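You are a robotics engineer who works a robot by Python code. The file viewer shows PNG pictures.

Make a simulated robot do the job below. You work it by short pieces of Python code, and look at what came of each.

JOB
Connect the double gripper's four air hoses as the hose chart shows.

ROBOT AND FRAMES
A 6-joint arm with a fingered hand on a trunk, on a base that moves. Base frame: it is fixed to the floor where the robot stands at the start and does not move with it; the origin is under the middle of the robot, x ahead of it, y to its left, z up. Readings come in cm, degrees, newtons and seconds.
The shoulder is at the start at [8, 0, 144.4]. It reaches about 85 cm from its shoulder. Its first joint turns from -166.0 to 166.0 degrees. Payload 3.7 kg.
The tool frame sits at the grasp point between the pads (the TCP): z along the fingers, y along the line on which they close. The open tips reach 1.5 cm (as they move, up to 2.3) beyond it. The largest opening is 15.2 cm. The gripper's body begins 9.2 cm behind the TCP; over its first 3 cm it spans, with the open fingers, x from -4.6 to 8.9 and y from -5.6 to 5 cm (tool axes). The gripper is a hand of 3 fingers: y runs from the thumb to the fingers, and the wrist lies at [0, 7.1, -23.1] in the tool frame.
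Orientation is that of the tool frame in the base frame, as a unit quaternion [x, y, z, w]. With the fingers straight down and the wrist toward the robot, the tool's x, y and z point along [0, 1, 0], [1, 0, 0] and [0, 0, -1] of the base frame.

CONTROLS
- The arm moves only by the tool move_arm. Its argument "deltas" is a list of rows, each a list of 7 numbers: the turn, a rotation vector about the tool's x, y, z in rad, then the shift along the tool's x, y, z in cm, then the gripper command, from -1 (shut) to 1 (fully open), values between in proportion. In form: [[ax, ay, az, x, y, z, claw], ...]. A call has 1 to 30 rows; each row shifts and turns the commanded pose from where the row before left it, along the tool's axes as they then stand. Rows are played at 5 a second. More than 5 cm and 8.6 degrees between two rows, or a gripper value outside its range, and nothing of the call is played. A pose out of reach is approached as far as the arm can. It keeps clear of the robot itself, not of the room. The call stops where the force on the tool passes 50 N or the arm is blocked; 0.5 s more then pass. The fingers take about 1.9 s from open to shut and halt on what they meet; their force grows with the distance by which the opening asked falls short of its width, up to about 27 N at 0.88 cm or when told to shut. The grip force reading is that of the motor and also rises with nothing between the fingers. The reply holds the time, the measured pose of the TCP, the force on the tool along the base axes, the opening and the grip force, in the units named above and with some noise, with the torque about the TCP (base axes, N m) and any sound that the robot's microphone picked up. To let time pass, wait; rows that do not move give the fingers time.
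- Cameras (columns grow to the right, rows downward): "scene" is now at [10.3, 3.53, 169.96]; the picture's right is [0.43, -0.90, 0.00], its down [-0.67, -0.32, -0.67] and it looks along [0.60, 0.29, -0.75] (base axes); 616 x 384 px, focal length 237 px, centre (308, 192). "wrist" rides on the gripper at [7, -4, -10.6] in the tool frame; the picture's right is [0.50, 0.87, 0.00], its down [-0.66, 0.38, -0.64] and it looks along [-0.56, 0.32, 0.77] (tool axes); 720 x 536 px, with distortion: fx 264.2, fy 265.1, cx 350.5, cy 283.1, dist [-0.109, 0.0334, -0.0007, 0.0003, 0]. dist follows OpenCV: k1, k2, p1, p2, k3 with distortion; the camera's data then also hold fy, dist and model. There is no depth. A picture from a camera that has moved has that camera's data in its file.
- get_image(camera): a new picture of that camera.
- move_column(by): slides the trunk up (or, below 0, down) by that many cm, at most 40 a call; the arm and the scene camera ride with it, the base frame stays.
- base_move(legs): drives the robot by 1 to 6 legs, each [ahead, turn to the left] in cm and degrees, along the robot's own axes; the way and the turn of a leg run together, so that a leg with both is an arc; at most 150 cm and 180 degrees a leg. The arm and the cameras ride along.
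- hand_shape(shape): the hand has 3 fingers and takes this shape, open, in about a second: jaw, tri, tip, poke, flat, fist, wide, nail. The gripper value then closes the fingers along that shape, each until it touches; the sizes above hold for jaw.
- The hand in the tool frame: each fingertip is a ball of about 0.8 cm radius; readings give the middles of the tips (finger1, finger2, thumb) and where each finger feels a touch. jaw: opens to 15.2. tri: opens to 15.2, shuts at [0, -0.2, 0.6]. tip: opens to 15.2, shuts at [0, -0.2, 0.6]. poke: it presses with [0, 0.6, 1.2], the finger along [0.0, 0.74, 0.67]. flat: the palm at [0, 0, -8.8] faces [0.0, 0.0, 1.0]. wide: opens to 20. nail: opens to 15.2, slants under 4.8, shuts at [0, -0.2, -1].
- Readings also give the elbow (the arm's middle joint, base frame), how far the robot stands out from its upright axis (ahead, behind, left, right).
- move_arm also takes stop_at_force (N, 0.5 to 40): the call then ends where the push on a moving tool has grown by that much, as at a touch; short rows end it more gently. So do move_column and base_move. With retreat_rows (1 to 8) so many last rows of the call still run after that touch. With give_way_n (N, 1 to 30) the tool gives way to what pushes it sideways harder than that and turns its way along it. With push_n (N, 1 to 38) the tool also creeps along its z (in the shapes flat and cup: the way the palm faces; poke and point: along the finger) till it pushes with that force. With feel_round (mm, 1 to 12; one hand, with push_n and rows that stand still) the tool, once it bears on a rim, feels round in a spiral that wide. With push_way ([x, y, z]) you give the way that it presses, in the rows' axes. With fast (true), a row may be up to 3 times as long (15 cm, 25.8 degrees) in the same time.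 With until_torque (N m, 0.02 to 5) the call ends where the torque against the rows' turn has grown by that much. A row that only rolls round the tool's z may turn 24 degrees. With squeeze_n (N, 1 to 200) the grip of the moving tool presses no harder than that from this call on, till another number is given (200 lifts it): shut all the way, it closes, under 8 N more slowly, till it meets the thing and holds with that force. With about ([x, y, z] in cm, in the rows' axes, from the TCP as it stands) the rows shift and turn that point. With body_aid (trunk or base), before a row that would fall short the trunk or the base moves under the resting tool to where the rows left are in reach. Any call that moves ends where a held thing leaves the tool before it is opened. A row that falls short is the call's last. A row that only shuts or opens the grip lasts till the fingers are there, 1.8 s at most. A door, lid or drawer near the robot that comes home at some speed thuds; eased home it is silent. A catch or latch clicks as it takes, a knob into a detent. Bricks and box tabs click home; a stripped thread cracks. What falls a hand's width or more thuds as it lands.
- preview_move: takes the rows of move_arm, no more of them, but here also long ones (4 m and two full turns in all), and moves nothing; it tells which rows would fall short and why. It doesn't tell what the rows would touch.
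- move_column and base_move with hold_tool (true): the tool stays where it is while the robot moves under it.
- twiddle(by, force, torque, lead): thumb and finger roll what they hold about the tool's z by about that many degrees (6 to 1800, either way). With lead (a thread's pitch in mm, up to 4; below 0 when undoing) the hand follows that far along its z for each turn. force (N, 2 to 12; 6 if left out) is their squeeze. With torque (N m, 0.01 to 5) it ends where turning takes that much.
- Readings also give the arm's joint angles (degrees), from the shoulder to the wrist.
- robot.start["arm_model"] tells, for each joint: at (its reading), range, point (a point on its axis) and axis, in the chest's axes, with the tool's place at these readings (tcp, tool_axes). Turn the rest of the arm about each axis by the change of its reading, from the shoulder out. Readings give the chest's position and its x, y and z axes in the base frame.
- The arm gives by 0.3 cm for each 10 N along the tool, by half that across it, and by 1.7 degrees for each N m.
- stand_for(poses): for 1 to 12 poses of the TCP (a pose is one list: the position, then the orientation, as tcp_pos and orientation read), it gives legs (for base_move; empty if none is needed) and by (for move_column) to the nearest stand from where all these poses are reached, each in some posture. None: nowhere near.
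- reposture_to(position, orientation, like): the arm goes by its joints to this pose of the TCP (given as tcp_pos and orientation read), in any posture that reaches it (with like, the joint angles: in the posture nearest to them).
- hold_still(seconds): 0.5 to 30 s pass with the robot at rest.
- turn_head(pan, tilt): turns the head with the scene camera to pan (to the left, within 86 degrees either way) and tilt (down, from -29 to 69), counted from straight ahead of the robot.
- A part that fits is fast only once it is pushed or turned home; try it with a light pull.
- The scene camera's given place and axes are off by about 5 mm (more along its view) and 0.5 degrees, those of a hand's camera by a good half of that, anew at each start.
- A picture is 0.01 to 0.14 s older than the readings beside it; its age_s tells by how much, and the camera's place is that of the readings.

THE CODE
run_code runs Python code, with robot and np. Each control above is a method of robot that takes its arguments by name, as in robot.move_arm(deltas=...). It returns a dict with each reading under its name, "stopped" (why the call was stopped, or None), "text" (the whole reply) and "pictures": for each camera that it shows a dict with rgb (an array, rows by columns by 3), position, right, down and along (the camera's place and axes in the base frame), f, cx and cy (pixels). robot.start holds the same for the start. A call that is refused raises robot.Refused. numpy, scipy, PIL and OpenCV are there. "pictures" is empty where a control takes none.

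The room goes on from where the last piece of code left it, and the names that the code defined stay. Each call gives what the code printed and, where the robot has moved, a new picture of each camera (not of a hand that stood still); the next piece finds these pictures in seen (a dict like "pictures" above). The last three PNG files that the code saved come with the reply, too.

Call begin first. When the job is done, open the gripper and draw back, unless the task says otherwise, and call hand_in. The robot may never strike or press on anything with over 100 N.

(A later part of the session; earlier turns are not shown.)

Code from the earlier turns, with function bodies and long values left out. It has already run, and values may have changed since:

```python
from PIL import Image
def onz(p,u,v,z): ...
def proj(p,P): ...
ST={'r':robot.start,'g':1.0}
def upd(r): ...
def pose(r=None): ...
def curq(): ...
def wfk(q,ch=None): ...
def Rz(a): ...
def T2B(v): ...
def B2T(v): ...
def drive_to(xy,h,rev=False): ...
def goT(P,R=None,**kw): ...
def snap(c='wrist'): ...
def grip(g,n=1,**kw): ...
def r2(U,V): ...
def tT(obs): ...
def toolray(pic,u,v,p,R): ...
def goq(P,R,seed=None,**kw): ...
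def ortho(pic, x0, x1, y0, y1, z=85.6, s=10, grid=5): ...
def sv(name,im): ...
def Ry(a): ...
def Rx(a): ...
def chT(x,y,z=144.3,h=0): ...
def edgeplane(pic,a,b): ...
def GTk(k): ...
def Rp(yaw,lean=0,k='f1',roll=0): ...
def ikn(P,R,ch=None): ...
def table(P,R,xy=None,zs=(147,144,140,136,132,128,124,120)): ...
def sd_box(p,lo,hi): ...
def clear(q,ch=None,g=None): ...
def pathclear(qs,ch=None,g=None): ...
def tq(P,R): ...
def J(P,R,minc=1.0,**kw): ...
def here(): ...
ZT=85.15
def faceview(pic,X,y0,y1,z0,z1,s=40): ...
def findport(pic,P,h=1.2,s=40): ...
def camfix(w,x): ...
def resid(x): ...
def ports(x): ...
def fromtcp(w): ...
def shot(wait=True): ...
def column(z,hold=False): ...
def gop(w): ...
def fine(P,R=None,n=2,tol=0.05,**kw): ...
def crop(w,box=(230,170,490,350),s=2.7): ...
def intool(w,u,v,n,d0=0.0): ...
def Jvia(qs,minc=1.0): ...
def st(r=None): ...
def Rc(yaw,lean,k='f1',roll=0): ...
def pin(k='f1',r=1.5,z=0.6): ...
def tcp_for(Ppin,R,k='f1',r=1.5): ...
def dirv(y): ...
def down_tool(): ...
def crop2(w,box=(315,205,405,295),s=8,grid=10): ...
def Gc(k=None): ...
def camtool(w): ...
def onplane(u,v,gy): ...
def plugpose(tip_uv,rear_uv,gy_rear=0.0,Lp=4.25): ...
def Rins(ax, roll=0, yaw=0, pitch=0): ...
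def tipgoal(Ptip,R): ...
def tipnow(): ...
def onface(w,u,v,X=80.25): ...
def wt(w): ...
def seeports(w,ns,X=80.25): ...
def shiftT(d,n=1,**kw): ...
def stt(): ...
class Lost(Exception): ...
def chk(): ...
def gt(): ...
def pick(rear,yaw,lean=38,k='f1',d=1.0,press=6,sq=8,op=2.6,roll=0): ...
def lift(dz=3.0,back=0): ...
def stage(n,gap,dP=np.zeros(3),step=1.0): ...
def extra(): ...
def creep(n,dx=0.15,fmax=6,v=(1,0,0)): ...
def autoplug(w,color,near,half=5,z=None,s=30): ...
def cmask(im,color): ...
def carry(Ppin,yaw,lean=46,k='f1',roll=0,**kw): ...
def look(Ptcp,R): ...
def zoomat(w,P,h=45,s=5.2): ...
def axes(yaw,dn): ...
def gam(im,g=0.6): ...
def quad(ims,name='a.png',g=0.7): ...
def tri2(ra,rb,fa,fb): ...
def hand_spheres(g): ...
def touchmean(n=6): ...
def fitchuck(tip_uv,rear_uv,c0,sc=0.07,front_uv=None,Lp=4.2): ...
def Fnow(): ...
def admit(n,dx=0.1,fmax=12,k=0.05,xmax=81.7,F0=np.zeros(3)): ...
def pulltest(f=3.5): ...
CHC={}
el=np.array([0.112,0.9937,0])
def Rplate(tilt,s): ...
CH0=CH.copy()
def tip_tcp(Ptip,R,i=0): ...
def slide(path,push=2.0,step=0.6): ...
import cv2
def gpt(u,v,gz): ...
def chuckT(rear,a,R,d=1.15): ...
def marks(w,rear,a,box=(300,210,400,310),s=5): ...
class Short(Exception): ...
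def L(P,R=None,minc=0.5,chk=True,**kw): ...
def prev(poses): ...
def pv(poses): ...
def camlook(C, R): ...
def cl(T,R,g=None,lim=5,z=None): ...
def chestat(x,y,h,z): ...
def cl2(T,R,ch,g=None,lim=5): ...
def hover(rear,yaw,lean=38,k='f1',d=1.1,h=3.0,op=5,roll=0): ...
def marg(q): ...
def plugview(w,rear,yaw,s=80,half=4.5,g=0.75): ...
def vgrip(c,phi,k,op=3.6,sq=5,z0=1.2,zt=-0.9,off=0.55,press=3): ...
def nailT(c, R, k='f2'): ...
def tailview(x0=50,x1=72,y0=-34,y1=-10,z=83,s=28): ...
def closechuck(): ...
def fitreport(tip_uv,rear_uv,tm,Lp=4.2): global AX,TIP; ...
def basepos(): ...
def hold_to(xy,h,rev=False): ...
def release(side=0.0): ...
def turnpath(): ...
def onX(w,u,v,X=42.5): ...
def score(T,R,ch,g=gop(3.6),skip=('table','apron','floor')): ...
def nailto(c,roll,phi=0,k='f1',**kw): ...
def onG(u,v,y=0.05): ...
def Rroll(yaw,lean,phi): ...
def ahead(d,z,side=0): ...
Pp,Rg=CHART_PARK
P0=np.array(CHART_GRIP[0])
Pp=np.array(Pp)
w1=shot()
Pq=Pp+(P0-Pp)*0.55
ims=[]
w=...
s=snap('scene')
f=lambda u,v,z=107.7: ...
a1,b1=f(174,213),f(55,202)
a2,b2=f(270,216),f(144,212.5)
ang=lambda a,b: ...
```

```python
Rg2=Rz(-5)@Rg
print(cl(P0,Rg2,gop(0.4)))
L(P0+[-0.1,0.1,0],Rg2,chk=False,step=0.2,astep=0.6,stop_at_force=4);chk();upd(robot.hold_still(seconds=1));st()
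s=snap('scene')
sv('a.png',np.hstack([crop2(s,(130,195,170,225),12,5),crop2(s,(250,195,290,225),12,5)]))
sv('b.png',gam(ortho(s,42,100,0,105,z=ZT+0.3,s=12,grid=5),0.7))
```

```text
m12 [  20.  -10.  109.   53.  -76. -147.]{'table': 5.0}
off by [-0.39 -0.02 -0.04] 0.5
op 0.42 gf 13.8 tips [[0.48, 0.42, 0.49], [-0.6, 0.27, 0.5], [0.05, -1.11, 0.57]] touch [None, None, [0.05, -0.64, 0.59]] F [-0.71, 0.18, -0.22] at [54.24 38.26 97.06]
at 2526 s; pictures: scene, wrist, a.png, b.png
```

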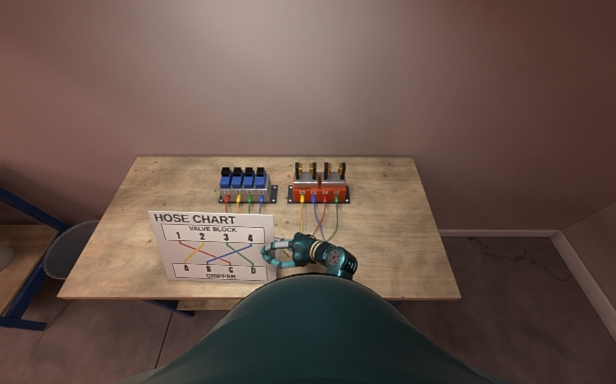

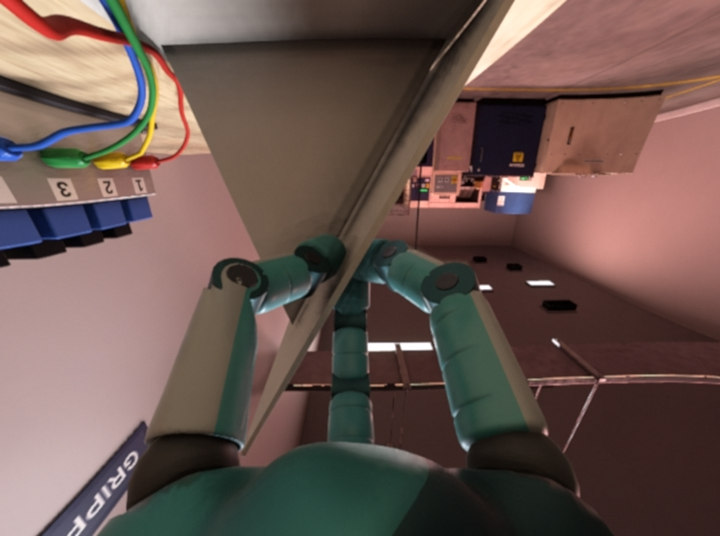

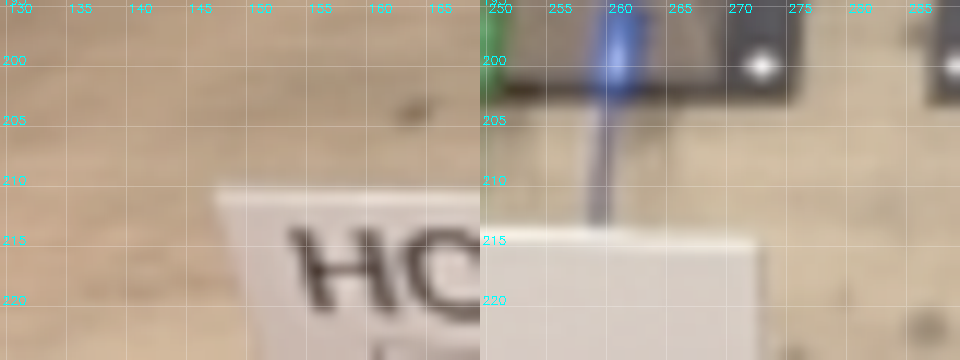

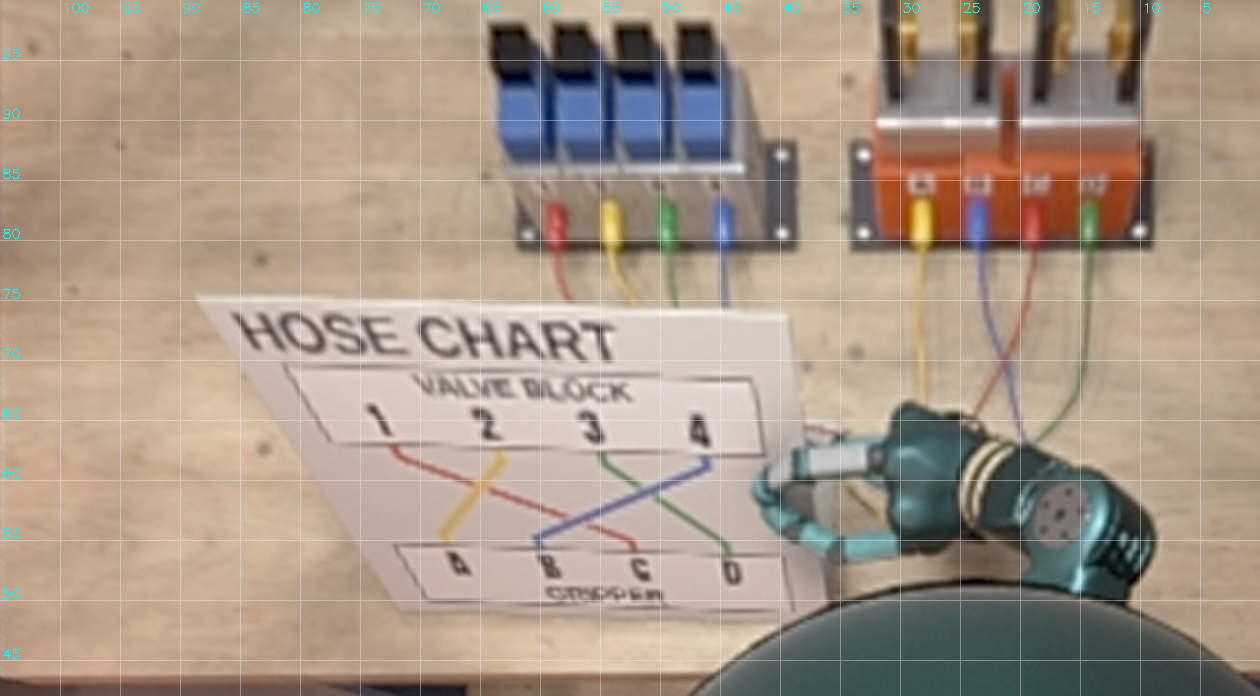

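```python
f=lambda u,v,z=107.7:B2T(onz(s,u,v,z))
a2,b2=f(273,214.7),f(147.3,210.3);print('now',a2,b2,ang(a2,b2),'offset of middle',(a2+b2)/2-((a1+b1)/2-(Pp-P0)))
L(here()+[0.4,-0.3,0],Rz(-3)@Rg,chk=False,step=0.2,astep=0.6,stop_at_force=4);chk()
grip(gop(5),5);st()
Rn=pose()[1];zn=B2T(Rn[:,2]);P_=here()
L(P_-8*zn,Rn,chk=False,step=0.6,stop_at_force=3);print(ST['r']['stopped'],extra())
CH=CH0.copy()
L(P_-13*zn+[0,0,3],Rn,chk=False,step=1.0,stop_at_force=3);print(ST['r']['stopped'],extra(),here())
w=shot();im=gam(w['rgb'],0.8).copy()
for k in ('front','top','back','gfoot'):
    uv=proj(wt(w),T2B(CHC[k]))[0];cv2.circle(im,(int(uv[0]),int(uv[1])),4,(0,255,0),-1)
sv('a.png',im)
s=snap('scene');sv('b.png',gam(ortho(s,42,100,0,105,z=ZT+0.3,s=12,grid=5),0.7))
```

```text
now [ 61.15  35.36 107.7 ] [ 62.34  71.26 107.7 ] 88.10737799699557 offset of middle [-1.33  0.91 -0.01]
op 5.0 gf 0.0 tips [[2.89, 1.69, 0.59], [-2.78, 1.57, 0.66], [-0.05, -3.34, 0.62]] touch None F [-0.12, -0.11, 0.23] at [54.84 37.73 97.09]  
None []
None [] [ 54.79  25.45 104.06]
at 2536 s; pictures: scene, wrist, a.png, b.png
```

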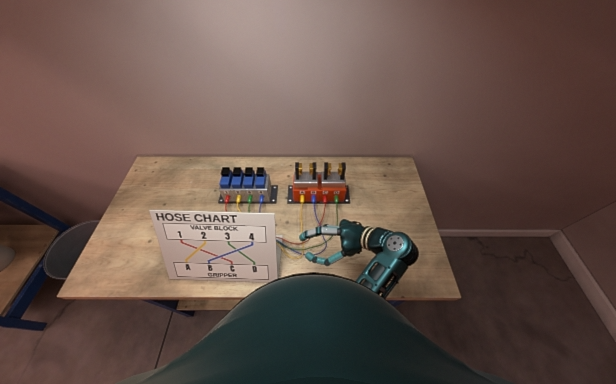

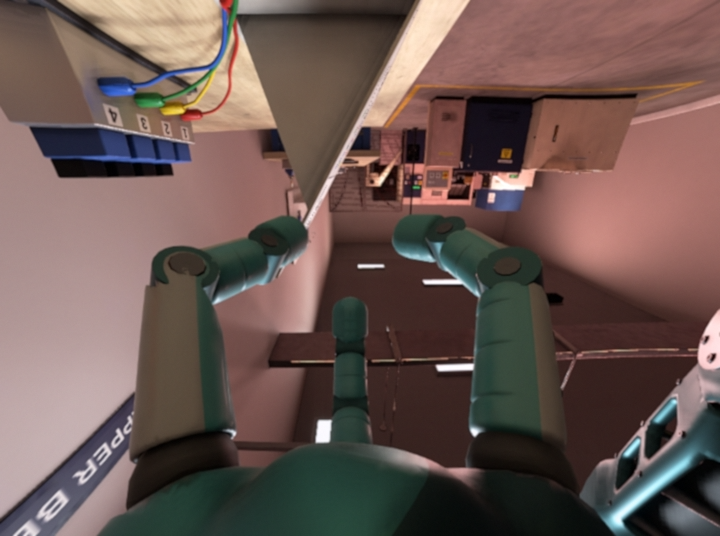

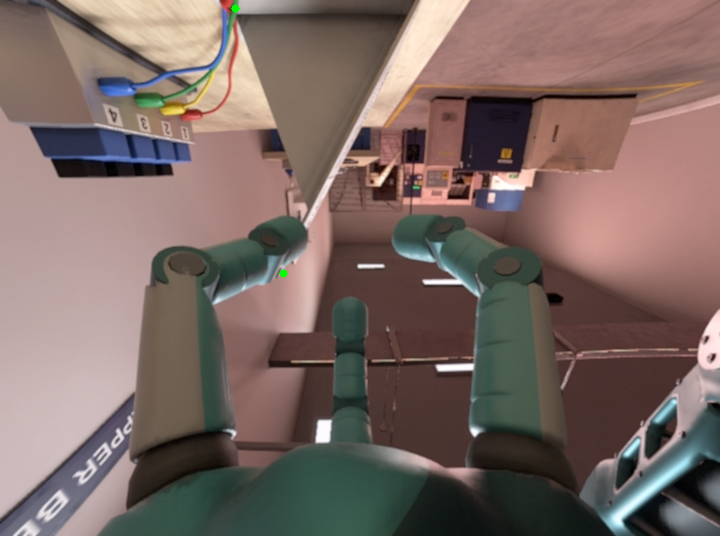

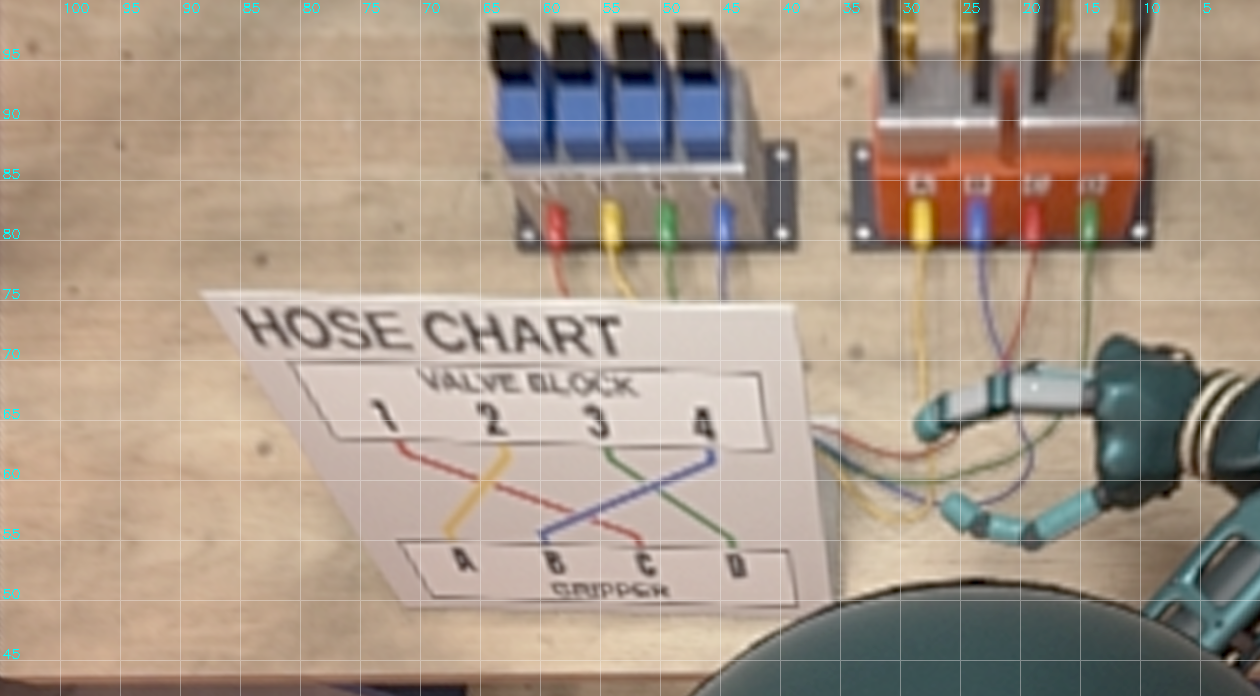

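```python
L([58,17,110],Rn,step=1.5)
Pm=[70,17,108];Rv=Rc(0,40);print(cl(Pm,Rv))
column(146.5,hold=True)
q1=tq(Pm,Rc(0,60));q0=curq();print(min(marg(q0+(q1-q0)*s_) for s_ in np.linspace(0,1,30)),np.array([B2T(wfk(q0+(q1-q0)*s_)[0]) for s_ in np.linspace(0,1,9)]).round(0).tolist())
J(Pm,Rc(0,60),minc=3)
L([74,14,104],Rc(0,55),step=1.5)
w=shot();sv('a.png',gam(w['rgb'],0.8))
s0=robot.start['pictures']['scene'];s=snap('scene')
sv('b.png',np.hstack([gam(ortho(x,50,75,25,85,z=107.7,s=11,grid=5),0.8) for x in (s0,s)]))
```

```text
m-12 [  25.   21.  118.   49. -127.   58.]{}
8.700000000000003 [[58.0, 17.0, 110.0], [60.0, 19.0, 112.0], [63.0, 20.0, 114.0], [66.0, 21.0, 115.0], [69.0, 21.0, 115.0], [71.0, 20.0, 114.0], [72.0, 19.0, 112.0], [71.0, 18.0, 110.0], [70.0, 17.0, 108.0]]
J clear {}
jmove err [-0.05  0.02 -0.21] [-0.19  0.02 -0.18 -0.39  0.02  0.02]
at 2549 s; pictures: scene, wrist, a.png, b.png
```

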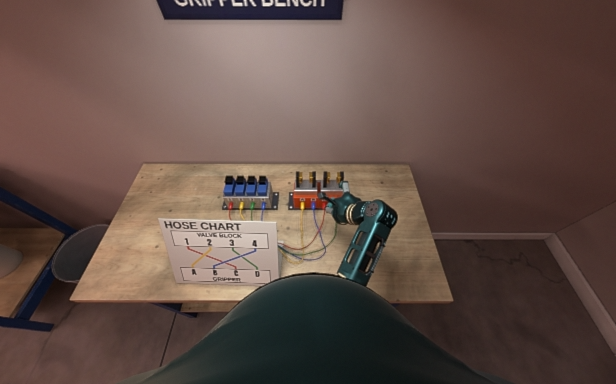

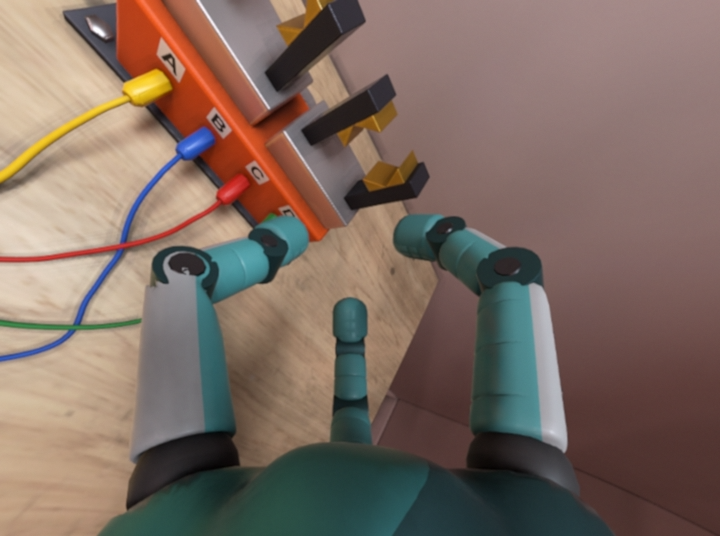

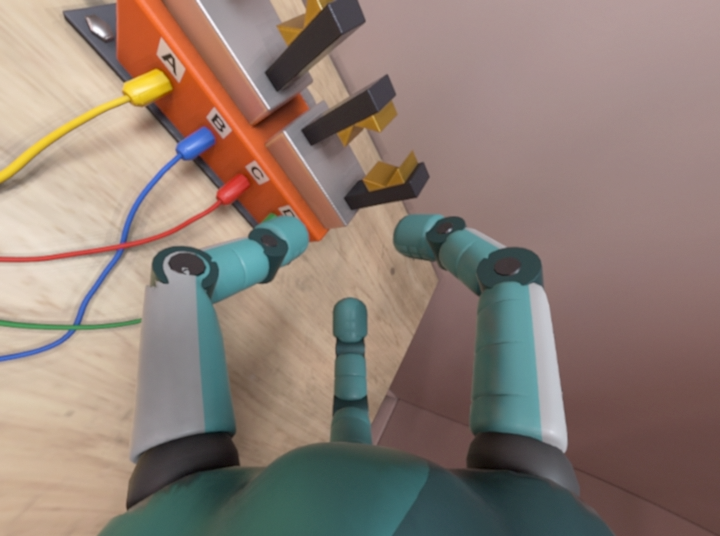

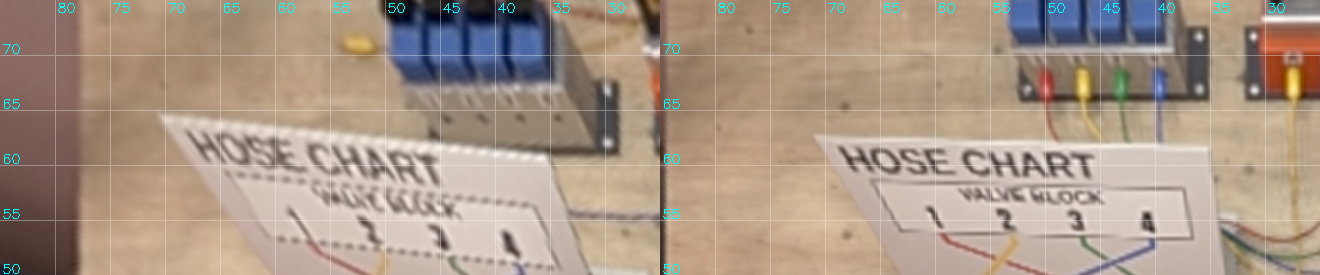

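```python
L([66,6,109],Rc(-15,65),step=2)
grip(1,6,squeeze_n=200)
r=upd(robot.base_move(legs=[[-32,0]]));print(r['stopped'],basepos(),here())
upd(robot.hold_still(seconds=15));print(extra(),Fnow(),ST['r']['opening'])
upd(robot.turn_head(pan=5,tilt=42))
s=snap('scene')
sv('a.png',gam(np.array(Image.fromarray(s['rgb']).crop((200,130,440,300)).resize((1200,850),Image.BICUBIC)),0.8))
```

```text
None (array([-14.68,  24.57]), 0.7000000000000011) [ 33.83   6.03 109.05]
[] [ 0.01 -0.04 -0.03] 15.08
at 2572 s; pictures: scene, wrist, a.png
```

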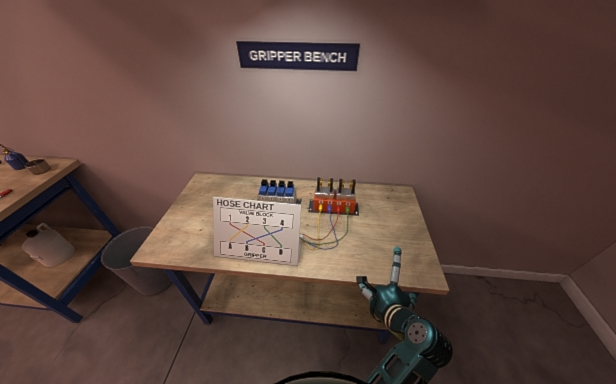

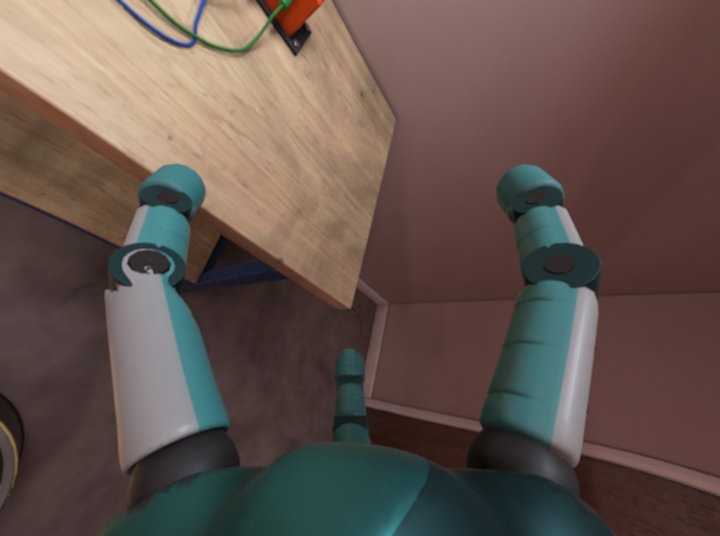

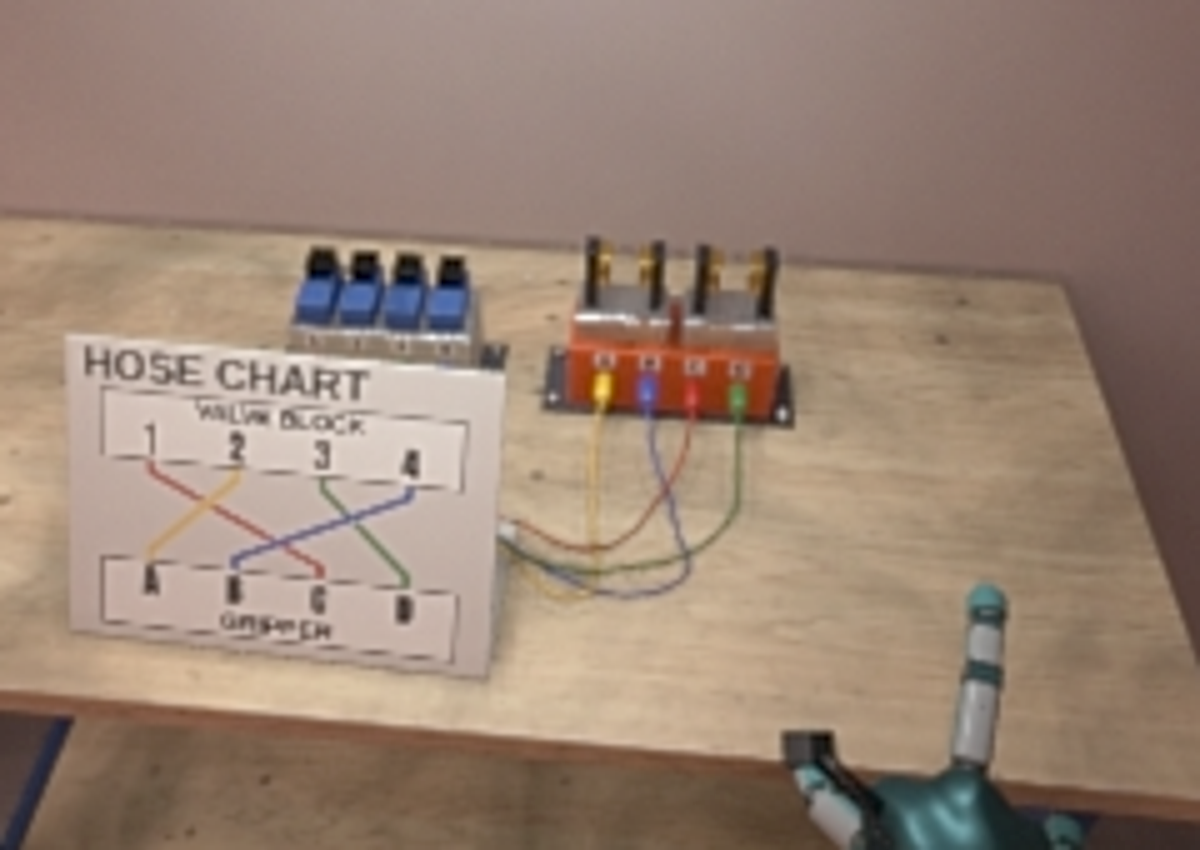

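Request:
hand_in()

```text
Handed in.
```

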